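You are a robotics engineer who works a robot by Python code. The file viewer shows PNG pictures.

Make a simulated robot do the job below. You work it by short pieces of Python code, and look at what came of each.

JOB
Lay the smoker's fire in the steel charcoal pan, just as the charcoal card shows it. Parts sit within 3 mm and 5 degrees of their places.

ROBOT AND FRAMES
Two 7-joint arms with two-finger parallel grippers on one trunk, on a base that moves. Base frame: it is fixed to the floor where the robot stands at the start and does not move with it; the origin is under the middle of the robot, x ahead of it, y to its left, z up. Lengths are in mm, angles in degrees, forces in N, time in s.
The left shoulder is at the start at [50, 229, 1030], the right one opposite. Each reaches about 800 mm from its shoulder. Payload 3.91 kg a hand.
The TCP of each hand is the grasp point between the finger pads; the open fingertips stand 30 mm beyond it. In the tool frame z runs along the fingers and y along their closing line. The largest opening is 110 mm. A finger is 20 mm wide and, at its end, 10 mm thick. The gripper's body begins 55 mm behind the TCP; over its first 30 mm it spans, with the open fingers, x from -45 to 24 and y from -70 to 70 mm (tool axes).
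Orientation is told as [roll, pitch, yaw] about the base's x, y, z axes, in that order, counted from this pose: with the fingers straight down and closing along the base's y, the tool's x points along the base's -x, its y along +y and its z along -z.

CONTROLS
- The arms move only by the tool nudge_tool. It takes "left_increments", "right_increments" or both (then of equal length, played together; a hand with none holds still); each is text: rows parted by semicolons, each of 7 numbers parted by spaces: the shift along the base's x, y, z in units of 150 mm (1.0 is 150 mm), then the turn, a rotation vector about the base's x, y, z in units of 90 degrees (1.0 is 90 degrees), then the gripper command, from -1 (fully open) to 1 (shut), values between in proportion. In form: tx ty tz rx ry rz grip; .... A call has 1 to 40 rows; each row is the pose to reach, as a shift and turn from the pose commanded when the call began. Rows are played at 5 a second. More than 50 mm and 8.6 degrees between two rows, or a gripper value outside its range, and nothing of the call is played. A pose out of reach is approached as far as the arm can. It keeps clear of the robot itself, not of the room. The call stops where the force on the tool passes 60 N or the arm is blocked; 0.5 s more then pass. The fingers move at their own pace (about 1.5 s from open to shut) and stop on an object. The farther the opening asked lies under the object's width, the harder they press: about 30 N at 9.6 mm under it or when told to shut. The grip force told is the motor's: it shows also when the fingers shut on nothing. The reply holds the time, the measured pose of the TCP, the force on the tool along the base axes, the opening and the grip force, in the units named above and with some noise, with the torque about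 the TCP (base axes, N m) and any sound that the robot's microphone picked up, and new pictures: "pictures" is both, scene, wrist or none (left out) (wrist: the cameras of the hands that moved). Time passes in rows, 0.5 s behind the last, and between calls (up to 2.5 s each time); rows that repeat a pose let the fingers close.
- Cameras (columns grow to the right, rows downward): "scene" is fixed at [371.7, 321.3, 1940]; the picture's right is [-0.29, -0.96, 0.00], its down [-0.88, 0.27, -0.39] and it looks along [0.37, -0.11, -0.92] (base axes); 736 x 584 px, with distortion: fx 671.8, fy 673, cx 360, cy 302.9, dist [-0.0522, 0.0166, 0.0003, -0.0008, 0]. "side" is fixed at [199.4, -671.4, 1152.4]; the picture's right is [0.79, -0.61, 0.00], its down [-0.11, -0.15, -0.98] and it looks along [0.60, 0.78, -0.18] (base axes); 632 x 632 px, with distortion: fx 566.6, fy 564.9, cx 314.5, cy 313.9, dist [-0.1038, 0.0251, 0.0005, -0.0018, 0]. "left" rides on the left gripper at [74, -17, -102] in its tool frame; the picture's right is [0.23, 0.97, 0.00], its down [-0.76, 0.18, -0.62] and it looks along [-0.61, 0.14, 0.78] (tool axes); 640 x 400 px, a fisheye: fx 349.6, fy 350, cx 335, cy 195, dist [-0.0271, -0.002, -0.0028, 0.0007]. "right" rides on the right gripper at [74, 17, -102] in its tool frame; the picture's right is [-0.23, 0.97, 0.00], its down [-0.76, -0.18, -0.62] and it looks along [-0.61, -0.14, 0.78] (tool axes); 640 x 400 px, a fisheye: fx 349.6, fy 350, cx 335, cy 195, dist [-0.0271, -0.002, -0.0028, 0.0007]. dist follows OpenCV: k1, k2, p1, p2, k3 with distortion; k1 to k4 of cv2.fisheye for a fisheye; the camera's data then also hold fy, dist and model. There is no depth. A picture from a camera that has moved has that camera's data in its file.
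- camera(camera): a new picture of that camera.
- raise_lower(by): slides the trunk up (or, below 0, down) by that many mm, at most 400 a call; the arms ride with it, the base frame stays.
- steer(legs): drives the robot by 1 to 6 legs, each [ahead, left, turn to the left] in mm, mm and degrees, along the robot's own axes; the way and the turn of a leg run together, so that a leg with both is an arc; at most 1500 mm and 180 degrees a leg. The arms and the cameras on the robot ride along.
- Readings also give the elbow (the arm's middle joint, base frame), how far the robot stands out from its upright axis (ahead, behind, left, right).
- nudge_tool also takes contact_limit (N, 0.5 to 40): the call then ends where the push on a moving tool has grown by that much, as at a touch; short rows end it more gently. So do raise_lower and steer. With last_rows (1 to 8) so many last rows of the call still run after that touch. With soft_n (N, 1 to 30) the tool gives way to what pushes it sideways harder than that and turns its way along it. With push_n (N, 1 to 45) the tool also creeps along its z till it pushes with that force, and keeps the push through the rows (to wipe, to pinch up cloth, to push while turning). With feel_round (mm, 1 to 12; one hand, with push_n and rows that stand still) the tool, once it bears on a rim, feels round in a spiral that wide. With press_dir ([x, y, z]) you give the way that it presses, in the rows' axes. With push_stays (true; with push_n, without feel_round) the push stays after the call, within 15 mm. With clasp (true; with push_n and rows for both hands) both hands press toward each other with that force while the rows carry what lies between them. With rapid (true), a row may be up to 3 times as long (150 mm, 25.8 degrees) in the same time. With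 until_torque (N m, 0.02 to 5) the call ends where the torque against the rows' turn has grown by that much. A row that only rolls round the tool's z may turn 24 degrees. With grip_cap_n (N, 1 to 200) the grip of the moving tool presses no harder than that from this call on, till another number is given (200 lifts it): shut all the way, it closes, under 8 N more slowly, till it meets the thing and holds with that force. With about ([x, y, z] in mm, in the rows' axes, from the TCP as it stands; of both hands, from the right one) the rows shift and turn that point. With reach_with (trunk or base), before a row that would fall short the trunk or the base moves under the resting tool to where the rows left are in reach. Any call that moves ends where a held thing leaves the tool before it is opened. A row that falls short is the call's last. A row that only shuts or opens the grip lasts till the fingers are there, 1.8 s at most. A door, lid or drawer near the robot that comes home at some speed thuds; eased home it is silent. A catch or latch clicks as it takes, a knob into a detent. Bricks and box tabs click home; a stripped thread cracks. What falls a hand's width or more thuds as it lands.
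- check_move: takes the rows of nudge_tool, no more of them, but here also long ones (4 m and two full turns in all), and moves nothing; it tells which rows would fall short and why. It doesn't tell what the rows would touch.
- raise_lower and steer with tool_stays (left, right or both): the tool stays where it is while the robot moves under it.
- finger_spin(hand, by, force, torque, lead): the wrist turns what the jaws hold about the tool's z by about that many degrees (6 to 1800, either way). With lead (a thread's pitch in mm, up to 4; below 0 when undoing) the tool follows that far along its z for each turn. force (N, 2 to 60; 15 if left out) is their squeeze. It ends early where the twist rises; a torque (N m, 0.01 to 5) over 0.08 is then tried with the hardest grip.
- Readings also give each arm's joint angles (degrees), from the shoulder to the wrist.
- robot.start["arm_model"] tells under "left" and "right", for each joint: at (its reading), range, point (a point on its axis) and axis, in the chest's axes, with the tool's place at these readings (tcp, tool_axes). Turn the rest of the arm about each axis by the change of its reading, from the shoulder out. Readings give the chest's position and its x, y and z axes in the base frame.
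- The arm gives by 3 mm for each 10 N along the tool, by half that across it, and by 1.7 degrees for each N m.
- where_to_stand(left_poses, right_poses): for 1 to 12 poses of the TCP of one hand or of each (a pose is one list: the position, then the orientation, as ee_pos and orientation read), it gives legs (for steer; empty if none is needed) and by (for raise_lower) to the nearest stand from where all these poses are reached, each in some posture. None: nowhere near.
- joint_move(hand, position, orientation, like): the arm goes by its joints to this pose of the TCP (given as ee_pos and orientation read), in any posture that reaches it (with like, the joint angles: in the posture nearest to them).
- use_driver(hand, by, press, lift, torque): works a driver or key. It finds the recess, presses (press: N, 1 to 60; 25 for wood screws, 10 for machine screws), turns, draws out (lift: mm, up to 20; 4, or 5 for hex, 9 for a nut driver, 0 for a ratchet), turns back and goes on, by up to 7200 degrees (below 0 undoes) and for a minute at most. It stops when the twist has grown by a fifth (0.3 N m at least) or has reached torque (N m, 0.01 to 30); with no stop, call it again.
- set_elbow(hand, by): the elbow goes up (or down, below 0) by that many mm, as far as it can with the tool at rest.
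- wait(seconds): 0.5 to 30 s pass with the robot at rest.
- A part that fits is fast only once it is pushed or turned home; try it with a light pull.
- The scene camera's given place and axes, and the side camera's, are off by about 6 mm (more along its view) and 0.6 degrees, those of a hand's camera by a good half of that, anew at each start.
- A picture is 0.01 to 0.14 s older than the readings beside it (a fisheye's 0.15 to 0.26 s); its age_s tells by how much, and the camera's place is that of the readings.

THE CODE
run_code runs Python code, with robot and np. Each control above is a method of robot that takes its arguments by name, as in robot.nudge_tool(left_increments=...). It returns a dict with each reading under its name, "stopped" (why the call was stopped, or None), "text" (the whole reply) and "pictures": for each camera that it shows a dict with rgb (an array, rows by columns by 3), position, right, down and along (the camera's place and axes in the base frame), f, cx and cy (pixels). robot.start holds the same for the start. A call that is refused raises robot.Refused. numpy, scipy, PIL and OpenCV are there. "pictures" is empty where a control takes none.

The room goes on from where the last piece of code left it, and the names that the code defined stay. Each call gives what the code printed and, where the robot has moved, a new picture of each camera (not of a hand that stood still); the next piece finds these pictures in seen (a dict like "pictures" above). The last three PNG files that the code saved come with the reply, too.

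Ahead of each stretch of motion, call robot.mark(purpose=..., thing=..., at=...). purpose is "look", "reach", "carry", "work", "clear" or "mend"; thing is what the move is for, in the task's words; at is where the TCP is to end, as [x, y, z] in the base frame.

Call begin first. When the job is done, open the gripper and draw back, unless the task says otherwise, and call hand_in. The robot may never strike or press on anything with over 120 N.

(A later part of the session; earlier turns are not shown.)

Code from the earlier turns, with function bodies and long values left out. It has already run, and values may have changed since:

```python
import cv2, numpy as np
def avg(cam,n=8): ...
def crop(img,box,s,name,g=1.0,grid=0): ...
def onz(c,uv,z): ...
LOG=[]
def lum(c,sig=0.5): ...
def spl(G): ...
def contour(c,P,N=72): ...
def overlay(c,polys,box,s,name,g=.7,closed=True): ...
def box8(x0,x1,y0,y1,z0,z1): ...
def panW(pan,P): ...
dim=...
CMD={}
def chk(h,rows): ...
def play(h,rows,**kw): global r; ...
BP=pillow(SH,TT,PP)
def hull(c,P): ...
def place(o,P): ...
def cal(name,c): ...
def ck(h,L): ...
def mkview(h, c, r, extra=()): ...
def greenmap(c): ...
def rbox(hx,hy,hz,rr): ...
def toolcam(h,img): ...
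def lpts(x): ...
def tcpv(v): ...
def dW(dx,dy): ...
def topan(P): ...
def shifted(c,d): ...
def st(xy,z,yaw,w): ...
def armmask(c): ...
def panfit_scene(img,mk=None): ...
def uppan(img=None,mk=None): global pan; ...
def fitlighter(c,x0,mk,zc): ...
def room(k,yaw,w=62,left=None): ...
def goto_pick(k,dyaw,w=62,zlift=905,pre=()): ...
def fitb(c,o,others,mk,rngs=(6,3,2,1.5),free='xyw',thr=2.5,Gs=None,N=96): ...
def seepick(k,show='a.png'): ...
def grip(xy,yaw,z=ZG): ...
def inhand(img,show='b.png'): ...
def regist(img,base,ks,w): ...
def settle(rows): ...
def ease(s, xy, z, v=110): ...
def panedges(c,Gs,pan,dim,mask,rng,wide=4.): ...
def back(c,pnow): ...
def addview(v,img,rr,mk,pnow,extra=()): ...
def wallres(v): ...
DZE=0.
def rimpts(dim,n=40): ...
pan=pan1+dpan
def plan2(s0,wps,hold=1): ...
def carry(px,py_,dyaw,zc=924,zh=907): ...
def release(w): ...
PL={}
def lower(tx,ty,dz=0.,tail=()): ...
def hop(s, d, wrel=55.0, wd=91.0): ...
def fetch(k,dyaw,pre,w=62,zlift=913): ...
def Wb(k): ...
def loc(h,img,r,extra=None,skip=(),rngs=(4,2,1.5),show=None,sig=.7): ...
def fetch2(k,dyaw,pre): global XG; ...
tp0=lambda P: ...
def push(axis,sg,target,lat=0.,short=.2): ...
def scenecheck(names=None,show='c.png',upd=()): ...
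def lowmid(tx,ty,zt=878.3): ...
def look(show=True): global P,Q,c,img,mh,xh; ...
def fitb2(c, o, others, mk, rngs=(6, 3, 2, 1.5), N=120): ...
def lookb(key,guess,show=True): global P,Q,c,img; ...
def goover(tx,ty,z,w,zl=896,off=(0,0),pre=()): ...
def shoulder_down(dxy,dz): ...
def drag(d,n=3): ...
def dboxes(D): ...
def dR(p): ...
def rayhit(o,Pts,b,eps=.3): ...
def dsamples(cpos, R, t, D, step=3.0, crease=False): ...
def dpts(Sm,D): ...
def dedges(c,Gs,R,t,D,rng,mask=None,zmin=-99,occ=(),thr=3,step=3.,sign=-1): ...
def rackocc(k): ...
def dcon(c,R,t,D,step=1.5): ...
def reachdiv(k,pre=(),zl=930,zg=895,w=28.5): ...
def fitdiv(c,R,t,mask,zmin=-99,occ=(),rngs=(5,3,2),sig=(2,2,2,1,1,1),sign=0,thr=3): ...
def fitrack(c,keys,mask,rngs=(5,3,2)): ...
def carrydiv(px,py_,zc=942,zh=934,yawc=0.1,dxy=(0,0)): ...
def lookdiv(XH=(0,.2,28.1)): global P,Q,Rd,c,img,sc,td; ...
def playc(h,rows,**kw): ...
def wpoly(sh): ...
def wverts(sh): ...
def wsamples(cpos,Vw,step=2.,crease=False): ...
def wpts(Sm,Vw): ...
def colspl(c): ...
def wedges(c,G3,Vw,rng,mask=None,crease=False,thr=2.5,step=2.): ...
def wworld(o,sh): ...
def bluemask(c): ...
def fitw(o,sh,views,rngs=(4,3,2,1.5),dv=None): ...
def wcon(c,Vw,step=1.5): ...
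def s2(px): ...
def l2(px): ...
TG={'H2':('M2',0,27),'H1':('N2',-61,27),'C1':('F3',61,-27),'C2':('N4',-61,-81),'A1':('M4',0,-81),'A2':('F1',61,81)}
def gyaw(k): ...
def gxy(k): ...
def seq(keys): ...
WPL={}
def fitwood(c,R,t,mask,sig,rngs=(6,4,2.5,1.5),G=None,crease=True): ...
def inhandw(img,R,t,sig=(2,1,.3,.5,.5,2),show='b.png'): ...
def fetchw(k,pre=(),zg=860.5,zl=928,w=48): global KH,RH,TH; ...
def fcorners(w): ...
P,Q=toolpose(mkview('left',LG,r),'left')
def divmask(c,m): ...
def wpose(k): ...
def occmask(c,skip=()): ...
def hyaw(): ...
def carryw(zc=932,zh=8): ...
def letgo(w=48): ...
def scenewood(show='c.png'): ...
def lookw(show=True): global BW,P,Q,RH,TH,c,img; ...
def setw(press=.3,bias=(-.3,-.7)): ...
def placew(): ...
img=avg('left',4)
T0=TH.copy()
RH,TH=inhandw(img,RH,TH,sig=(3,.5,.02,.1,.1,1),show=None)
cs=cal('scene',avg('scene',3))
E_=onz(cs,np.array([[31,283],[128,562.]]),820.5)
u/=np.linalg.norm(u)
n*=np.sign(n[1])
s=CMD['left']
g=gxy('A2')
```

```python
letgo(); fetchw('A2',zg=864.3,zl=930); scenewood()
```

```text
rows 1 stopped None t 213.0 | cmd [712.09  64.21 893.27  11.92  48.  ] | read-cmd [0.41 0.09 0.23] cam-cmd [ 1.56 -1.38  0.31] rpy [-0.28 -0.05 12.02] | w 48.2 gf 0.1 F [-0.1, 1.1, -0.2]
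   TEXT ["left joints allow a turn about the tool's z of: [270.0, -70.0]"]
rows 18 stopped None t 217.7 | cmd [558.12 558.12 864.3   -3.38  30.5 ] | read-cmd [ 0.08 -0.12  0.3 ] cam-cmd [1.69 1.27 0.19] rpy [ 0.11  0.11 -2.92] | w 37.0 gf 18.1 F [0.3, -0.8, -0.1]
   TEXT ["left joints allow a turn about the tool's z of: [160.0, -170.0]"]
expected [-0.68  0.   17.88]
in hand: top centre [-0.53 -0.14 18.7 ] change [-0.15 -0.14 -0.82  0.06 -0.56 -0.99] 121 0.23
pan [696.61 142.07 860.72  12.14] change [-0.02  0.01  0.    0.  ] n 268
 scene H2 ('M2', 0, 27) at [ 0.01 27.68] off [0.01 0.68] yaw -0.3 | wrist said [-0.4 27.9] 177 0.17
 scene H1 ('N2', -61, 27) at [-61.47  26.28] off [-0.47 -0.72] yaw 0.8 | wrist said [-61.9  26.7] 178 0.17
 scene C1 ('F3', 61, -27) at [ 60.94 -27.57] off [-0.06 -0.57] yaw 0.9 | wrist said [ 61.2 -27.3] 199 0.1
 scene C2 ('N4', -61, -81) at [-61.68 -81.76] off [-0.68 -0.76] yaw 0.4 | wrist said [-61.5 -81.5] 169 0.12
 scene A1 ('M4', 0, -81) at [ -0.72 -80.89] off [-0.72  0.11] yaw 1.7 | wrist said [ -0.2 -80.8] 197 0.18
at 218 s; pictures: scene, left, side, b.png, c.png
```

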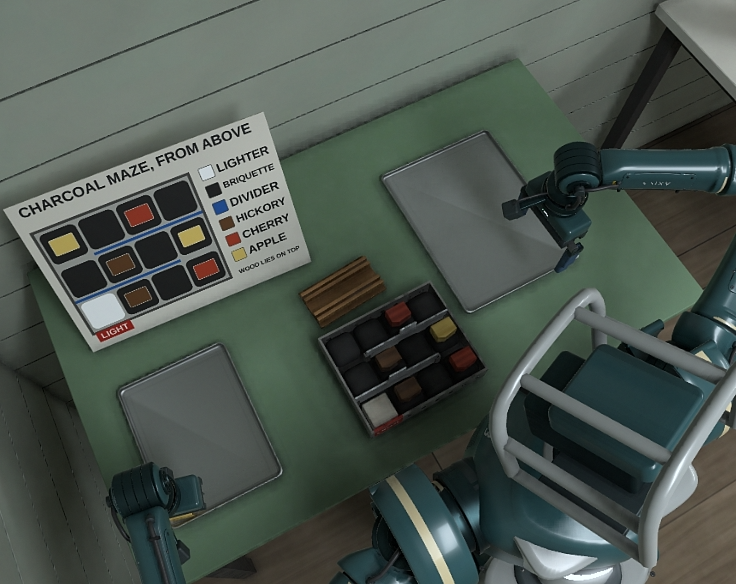

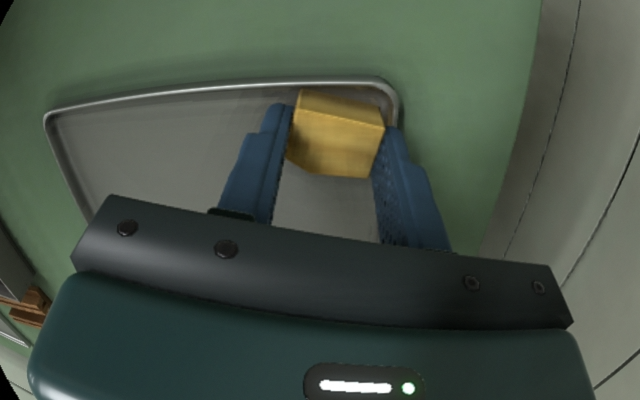

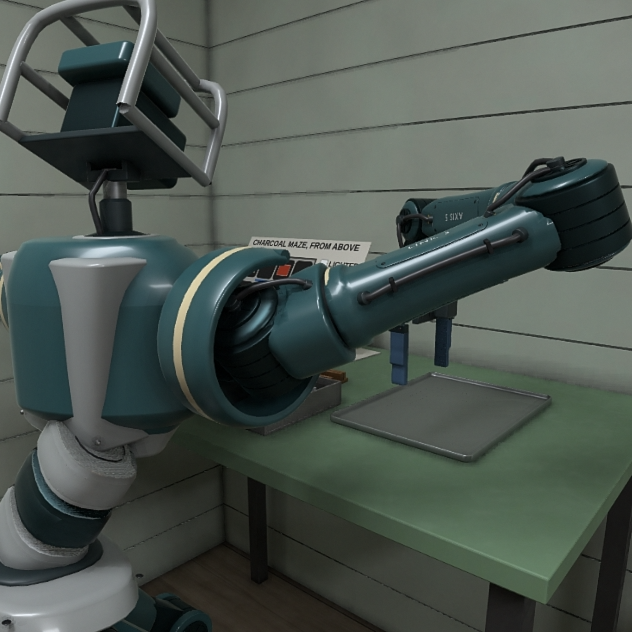

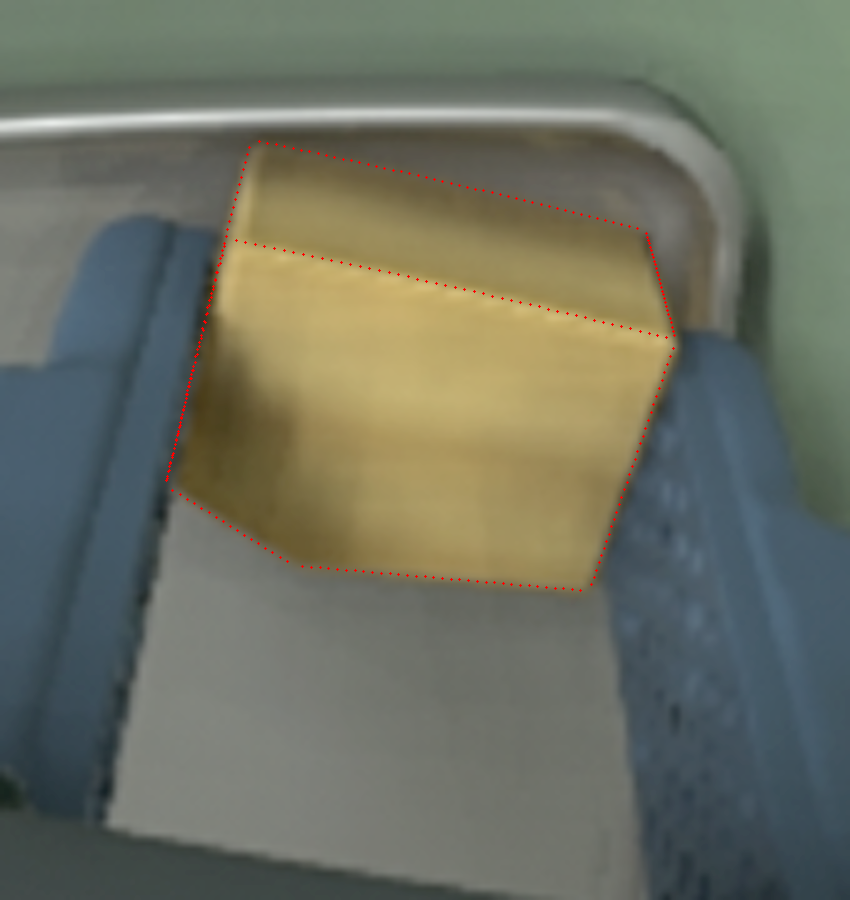

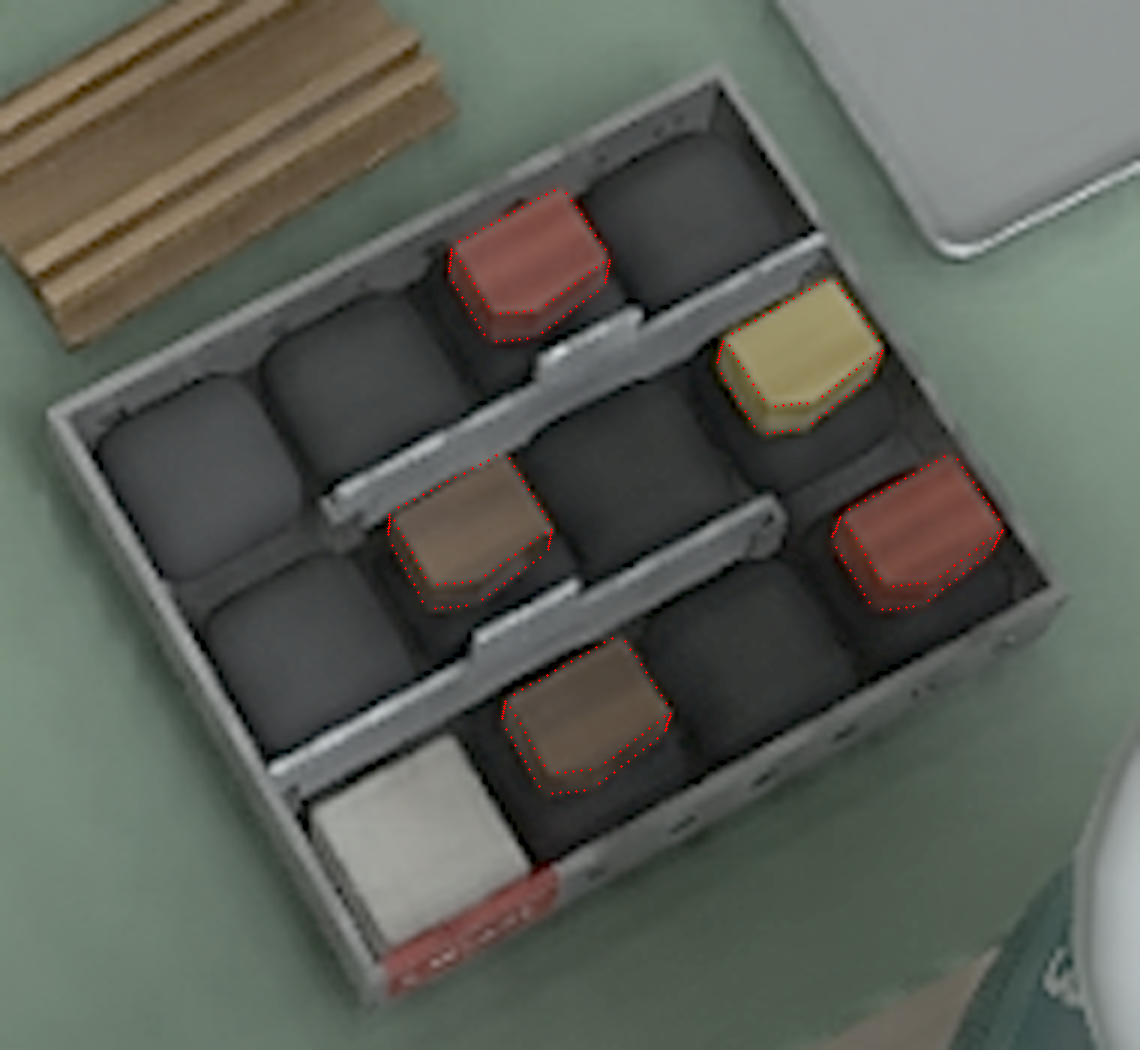

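```python
carryw(); img=avg('left',4); T0=TH.copy(); RH,TH=inhandw(img,RH,TH,sig=(3,.5,.02,.1,.1,1),show=None); lookw()
if abs(TH[0]-T0[0])<.8 and abs(BW[0]-TG[KH][1])<3.5 and abs(BW[1]-TG[KH][2])<3.5 and abs(BW[3])<2 and 1<BW[2]<9:
    setw(press=.3,bias=(-.3,-.5)); lookw()
```

```text
rows 15 stopped None t 221.1 | cmd [739.06 234.19 906.47  13.13  30.5 ] | read-cmd [ 0.84 -0.89 -0.67] cam-cmd [1.11 1.18 0.21] rpy [-0.1  -0.24 13.15] | w 37.0 gf 18.3 F [0.2, 0.9, 0.2]
   TEXT ["left joints allow a turn about the tool's z of: [250.0, -90.0]"]
in hand: top centre [-0.54 -0.11 18.7 ] change [0.01 0.03 0.   0.   0.   0.16] 112 0.19
in hand: top centre [-0.55 -0.11 18.7 ] change [0.01 0.   0.   0.   0.   0.07] 112 0.19
loc: rim 74 {'F2': 14, 'F4': 5, 'F1': 16, 'M1': 19} shift [-0.01  0.11 -1.44] in pan [61.87 81.17 44.08] yaw-pan 0.98
chunk bottom centre in pan [62.38 81.03  3.12] rpy [-0.03 -0.77  0.15]
rows 5 stopped None t 222.2 | cmd [737.61 233.53 899.85  13.13  30.5 ] | read-cmd [ 0.79 -0.13 -0.35] cam-cmd [ 1.28 -0.62 -0.14] rpy [-0.07 -0.18 13.08] | w 37.0 gf 18.0 F [0.6, -0.3, 0.8]
   TEXT ["left joints allow a turn about the tool's z of: [250.0, -90.0]"]
in hand: top centre [-0.58 -0.08 18.7 ] change [0.04 0.03 0.   0.   0.01 0.07] 113 0.2
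loc: rim 70 {'F2': 13, 'F1': 17, 'M1': 19} shift [-0.52 -0.33 -0.3 ] in pan [59.67 79.99 38.59] yaw-pan 0.95
chunk bottom centre in pan [60.16 79.89 -2.38] rpy [ 0.03 -0.74  0.12]
at 222 s; pictures: scene, left, side, a.png
```

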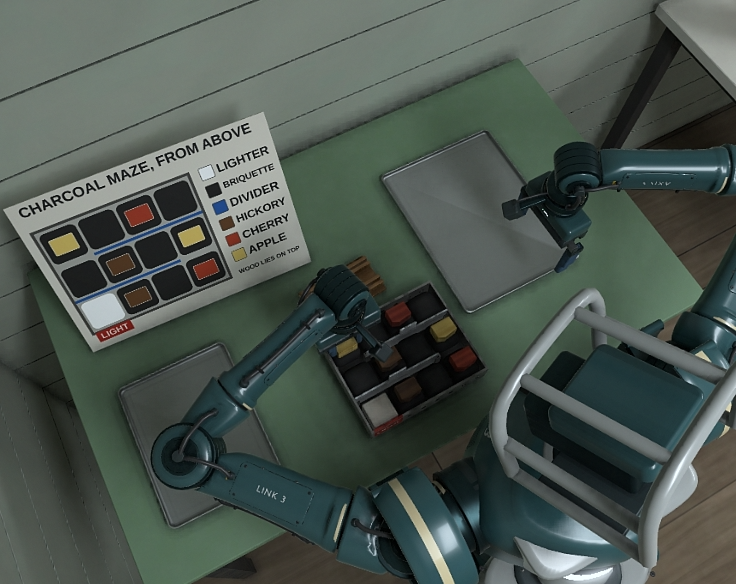

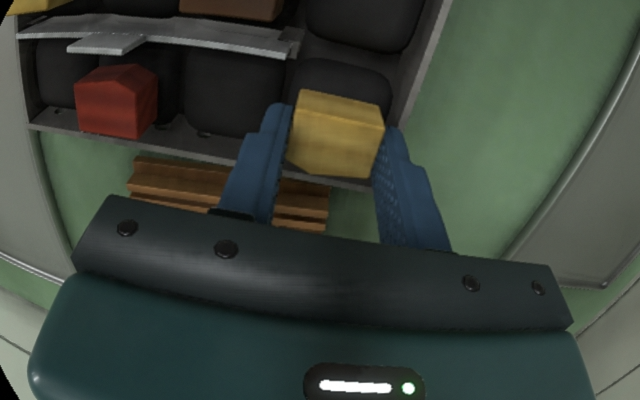

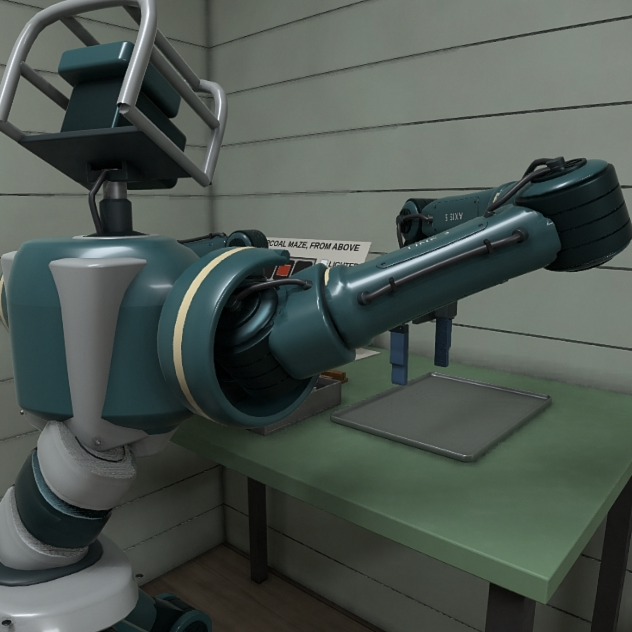

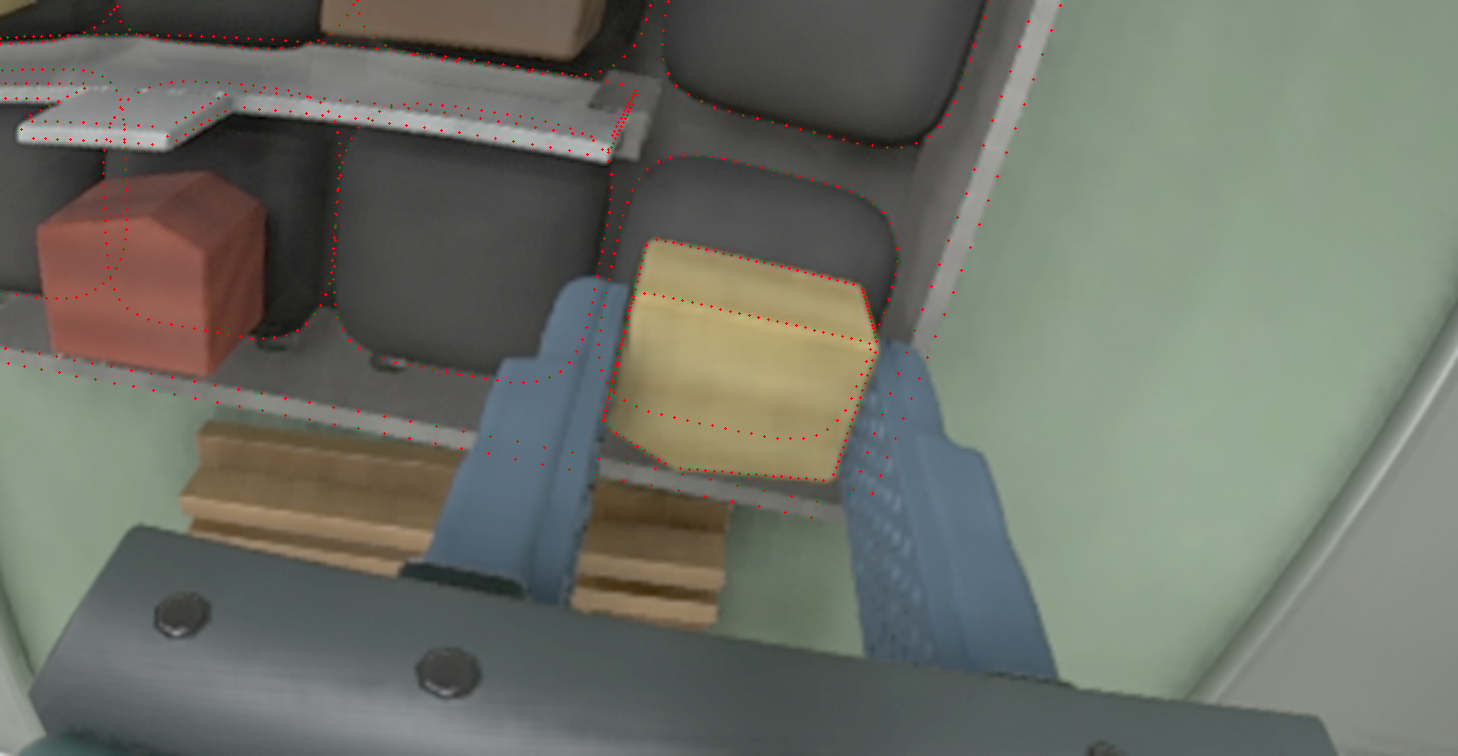

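```python
s=CMD['left'].copy(); xy=s[:2]+dW(.6,1.1)
play('left',[st(xy,s[2]-.6,s[3],s[4])]+[st(xy,s[2]-1.6,s[3],s[4])]*3); lookw(False)
```

```text
rows 4 stopped None t 223.1 | cmd [737.96 234.73 898.25  13.13  30.5 ] | read-cmd [ 0.94 -0.13  0.75] cam-cmd [0.59 0.8  1.04] rpy [-0.05 -0.16 13.07] | w 37.0 gf 17.9 F [-0.2, 0.3, -0.4]
   TEXT ["left joints allow a turn about the tool's z of: [250.0, -90.0]"]
in hand: top centre [-0.58 -0.1  18.7 ] change [0.04 0.01 0.   0.   0.01 0.06] 113 0.2
loc: rim 71 {'F2': 12, 'F1': 16, 'M1': 20} shift [ 0.02 -0.61 -0.82] in pan [60.62 81.46 37.6 ] yaw-pan 0.95
chunk bottom centre in pan [61.1  81.37 -3.36] rpy [ 0.04 -0.73  0.11]
at 223 s; pictures: scene, side
```

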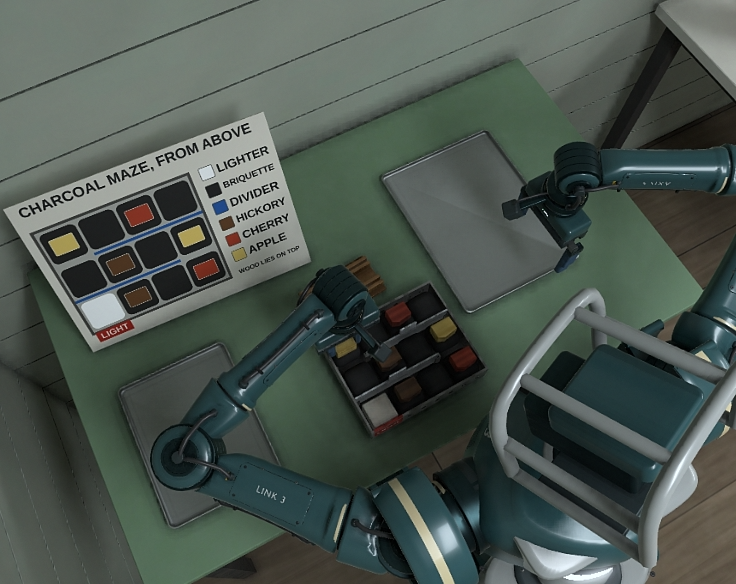

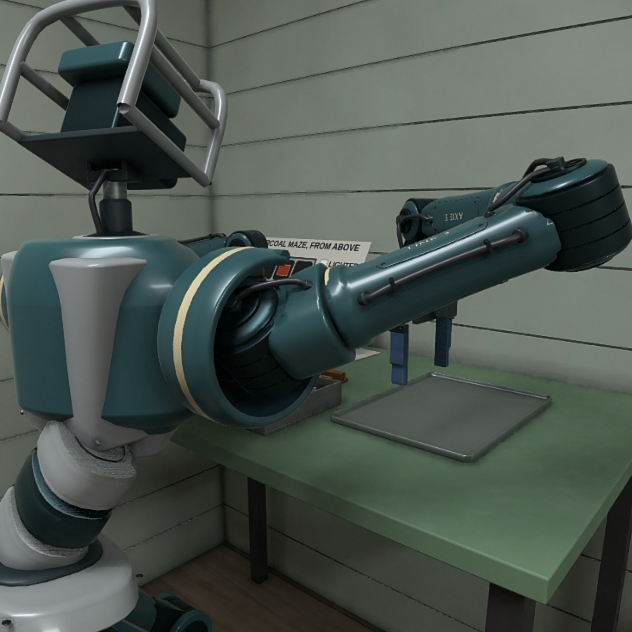

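```python
R=Q@RH; b=topan(P+Q@TH); WPL[KH]=[b[0],b[1],BW[4]]
s=CMD['left'].copy(); robot.mark(purpose='clear',thing='apple chunk',at=[660,470,960]); s[4]=48
rows=plan2(s,[(st(s,950,s[3],48),130,18),(st((660,470),960,s[3],48),220,0)],hold=1)
i0=np.argmax(rows[:,2]>935)+1; rows[i0:,4]=110
play('left',np.r_[[s],rows])
scenewood()
im=avg('scene',16); cs=cal('scene',im); Gs=spl(lum(cs)); mk=cv2.dilate(occmask(cs),np.ones((3,3),np.uint8))
W_={k:Wb(k) for k in PL}; cons={k:contour(cs,place(o,BP))[3] for k,o in W_.items()}
PR,NR=rimpts(dim); rim=hull(cs,panW(pan,PR-2*NR)); mm=np.ones_like(mk); cv2.fillConvexPoly(mm,(rim*8).round().astype(np.int32),0,shift=3); mk=mk|cv2.dilate(mm,np.ones((3,3),np.uint8)); Lh=hull(cs,panW(pan,box8(-83,-37,58,104,-36,-8)))
for k in sorted(PL):
    nom=np.array([{'F':61,'M':0,'N':-61}[k[0]],[81,27,-27,-81][int(k[1])-1]])
    try:
        o,n,e=fitb(cs,W_[k],[cons[q] for q in cons if q!=k]+[Lh],mk,(2,1.5,1.2),thr=2,Gs=Gs); print(k,'off',topan(o[:3])[:2]-nom,'yaw',round(o[3]-pan[3],1),n,round(e,2),'| earlier',np.array(PL[k][:2])-nom)
    except Exception as ex: print(k,ex)
overlay(cs,[contour(cs,place(o,BP),40)[3] for o in W_.values()],(310,270,500,445),6.5,'b.png',g=.5)
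```

```text
rows 11 stopped None t 225.9 | cmd [660.   470.   960.    13.13 110.  ] | read-cmd [-0.1 -1.1  0.6] cam-cmd [-0.26 -0.78  0.8 ] rpy [-0.18  0.19 13.53] | w 110.0 gf 0.1 F [-0.1, -0.2, -0.5]
   TEXT ["left joints allow a turn about the tool's z of: [200.0, -130.0]"]
pan [696.63 142.07 860.72  12.14] change [ 0.02 -0.    0.    0.  ] n 272
 scene H2 ('M2', 0, 27) at [-0.02 27.64] off [-0.02  0.64] yaw -0.4 | wrist said [-0.4 27.9] 176 0.18
 scene H1 ('N2', -61, 27) at [-61.47  26.24] off [-0.47 -0.76] yaw 0.8 | wrist said [-61.9  26.7] 183 0.19
 scene C1 ('F3', 61, -27) at [ 60.93 -27.54] off [-0.07 -0.54] yaw 0.8 | wrist said [ 61.2 -27.3] 198 0.11
 scene C2 ('N4', -61, -81) at [-61.73 -81.75] off [-0.73 -0.75] yaw 0.4 | wrist said [-61.5 -81.5] 170 0.12
 scene A1 ('M4', 0, -81) at [ -0.76 -80.87] off [-0.76  0.13] yaw 1.8 | wrist said [ -0.2 -80.8] 196 0.19
 scene A2 ('F1', 61, 81) at [61.08 81.31] off [0.08 0.31] yaw 0.5 | wrist said [61.2 81.4] 183 0.11
F1 off [0.09 1.47] yaw -0.3 26 0.1 | earlier [0.4  0.62]
F2 off [0.19 0.1 ] yaw -0.0 30 0.11 | earlier [0.   0.35]
F3 off [ 2.39 -0.21] yaw 13.0 5 0.09 | earlier [ 0.2  -0.54]
F4 off [-1.38  1.22] yaw 1.0 23 0.08 | earlier [-1.83 -0.03]
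M1 off [-0.36  0.05] yaw 0.9 26 0.1 | earlier [-0.7  0.1]
M2 off [-5.18  4.24] yaw 21.9 1 0.0 | earlier [-0.98 -0.34]
M3 off [-0.24  0.09] yaw -1.7 1 0.0 | earlier [0.06 0.7 ]
M4 off [-0.56  0.03] yaw 0.0 24 0.09 | earlier [-0.33  0.03]
N2 off [-4.38 -3.3 ] yaw -0.0 1 0.0 | earlier [-0.25  0.45]
N3 off [ 4.79 -3.27] yaw 27.2 1 0.0 | earlier [-1.83 -0.42]
N4 off [-1.34 -0.28] yaw -0.9 11 0.04 | earlier [-0.8 -0.2]
at 226 s; pictures: scene, left, side, c.png, b.png
```

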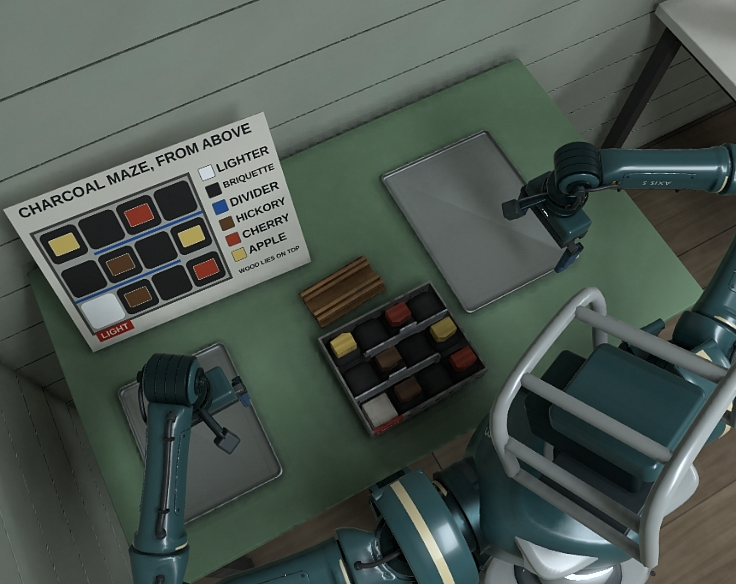

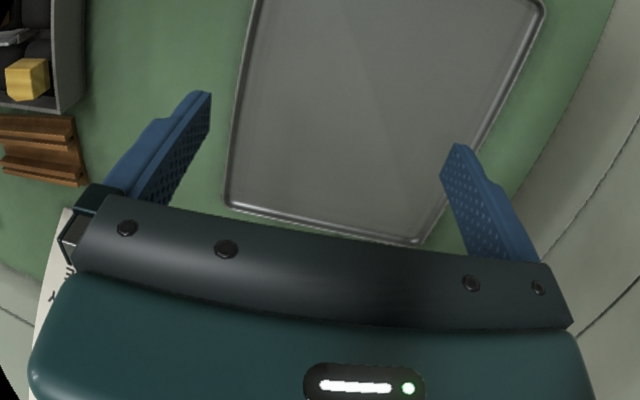

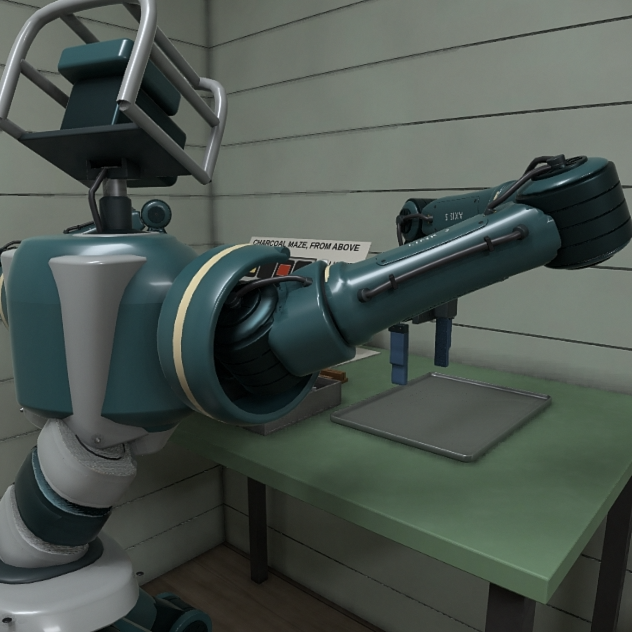

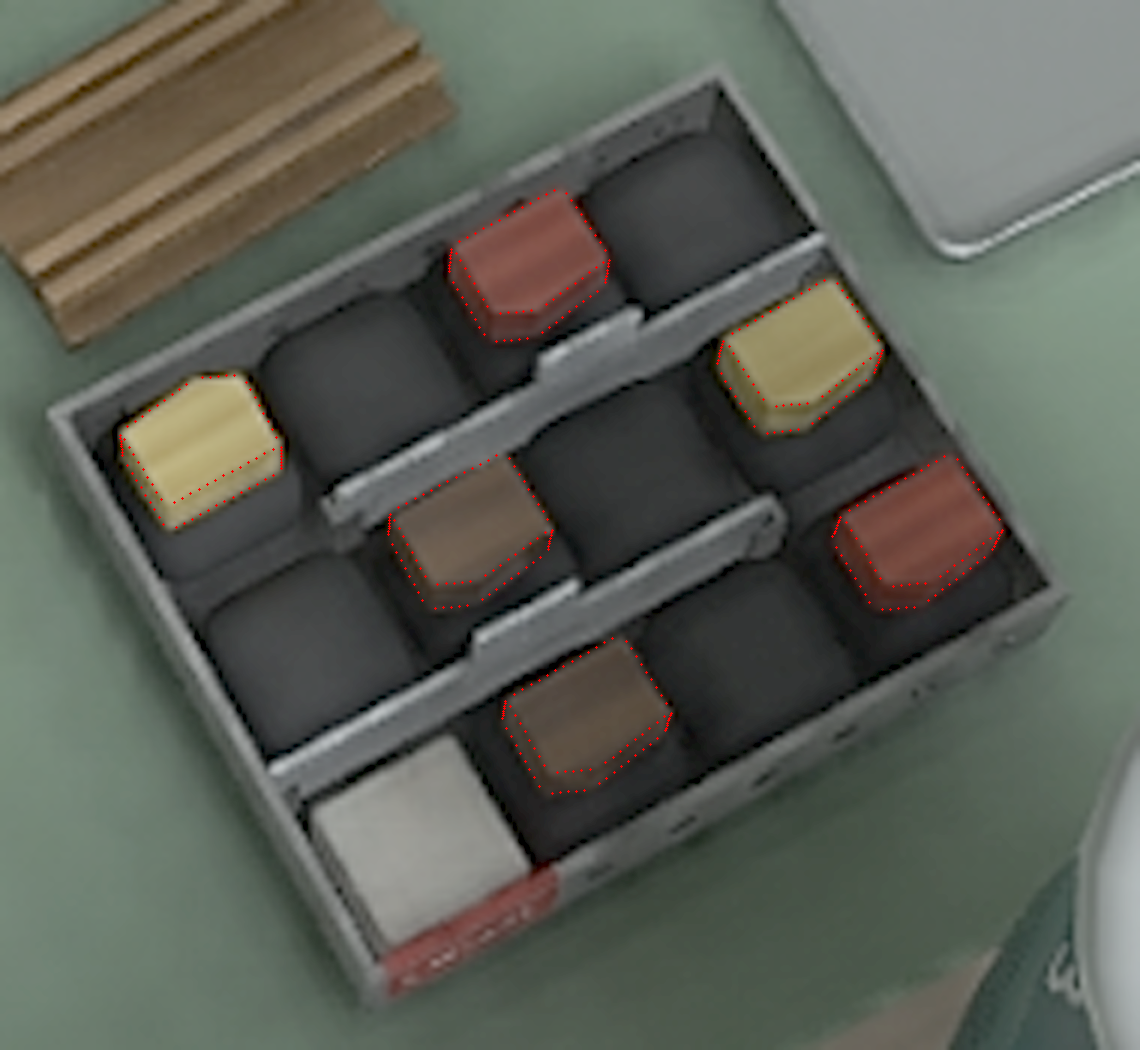

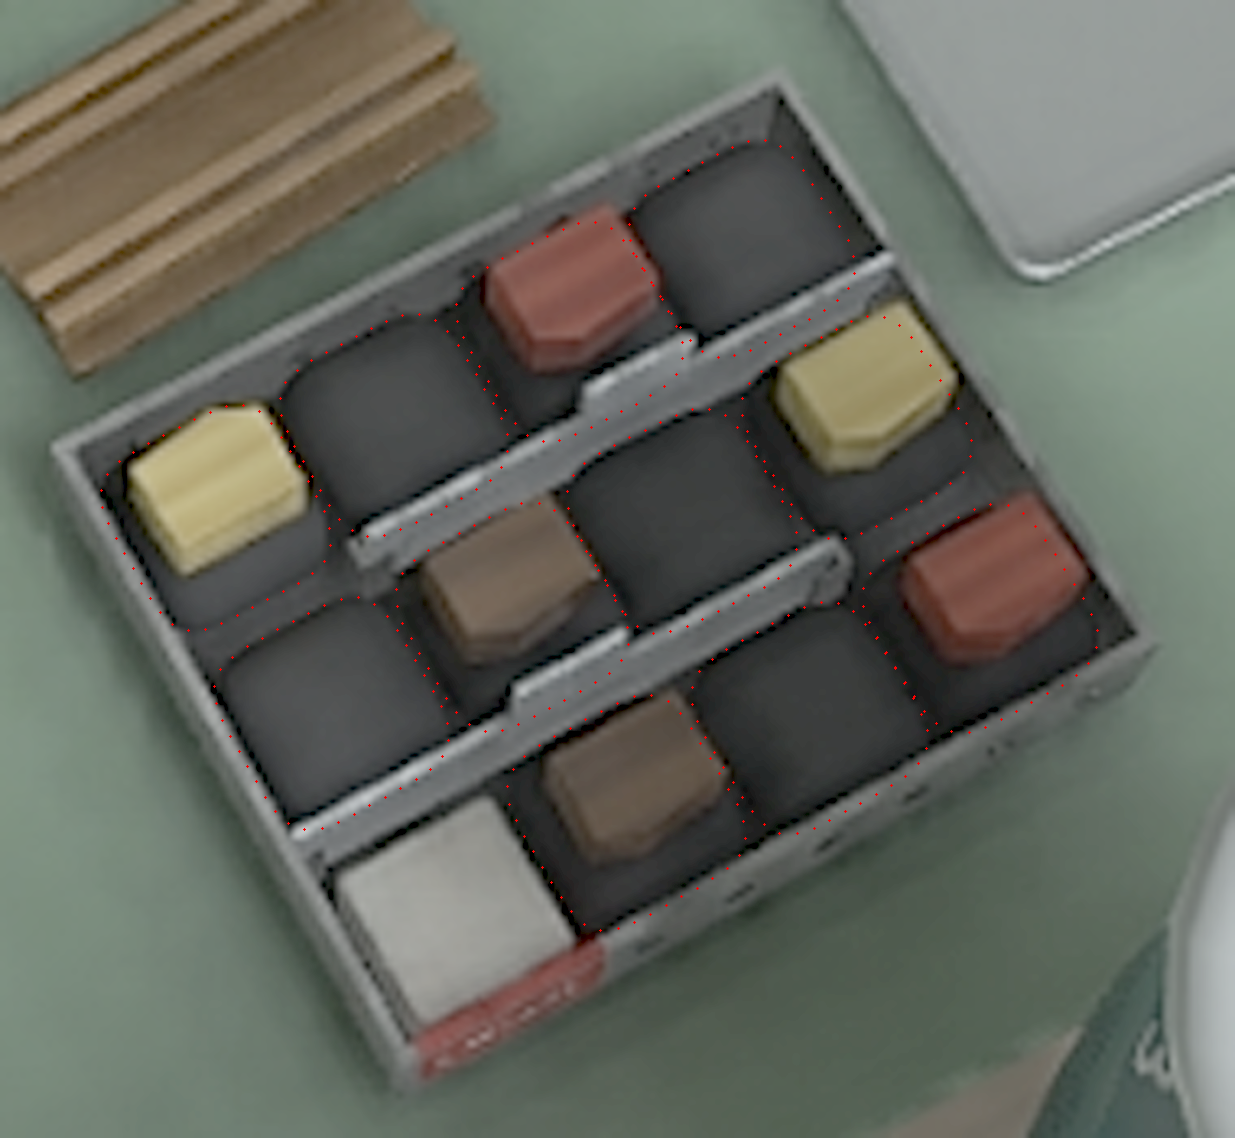

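Request:
hand_in()

```text
Handed in.
```

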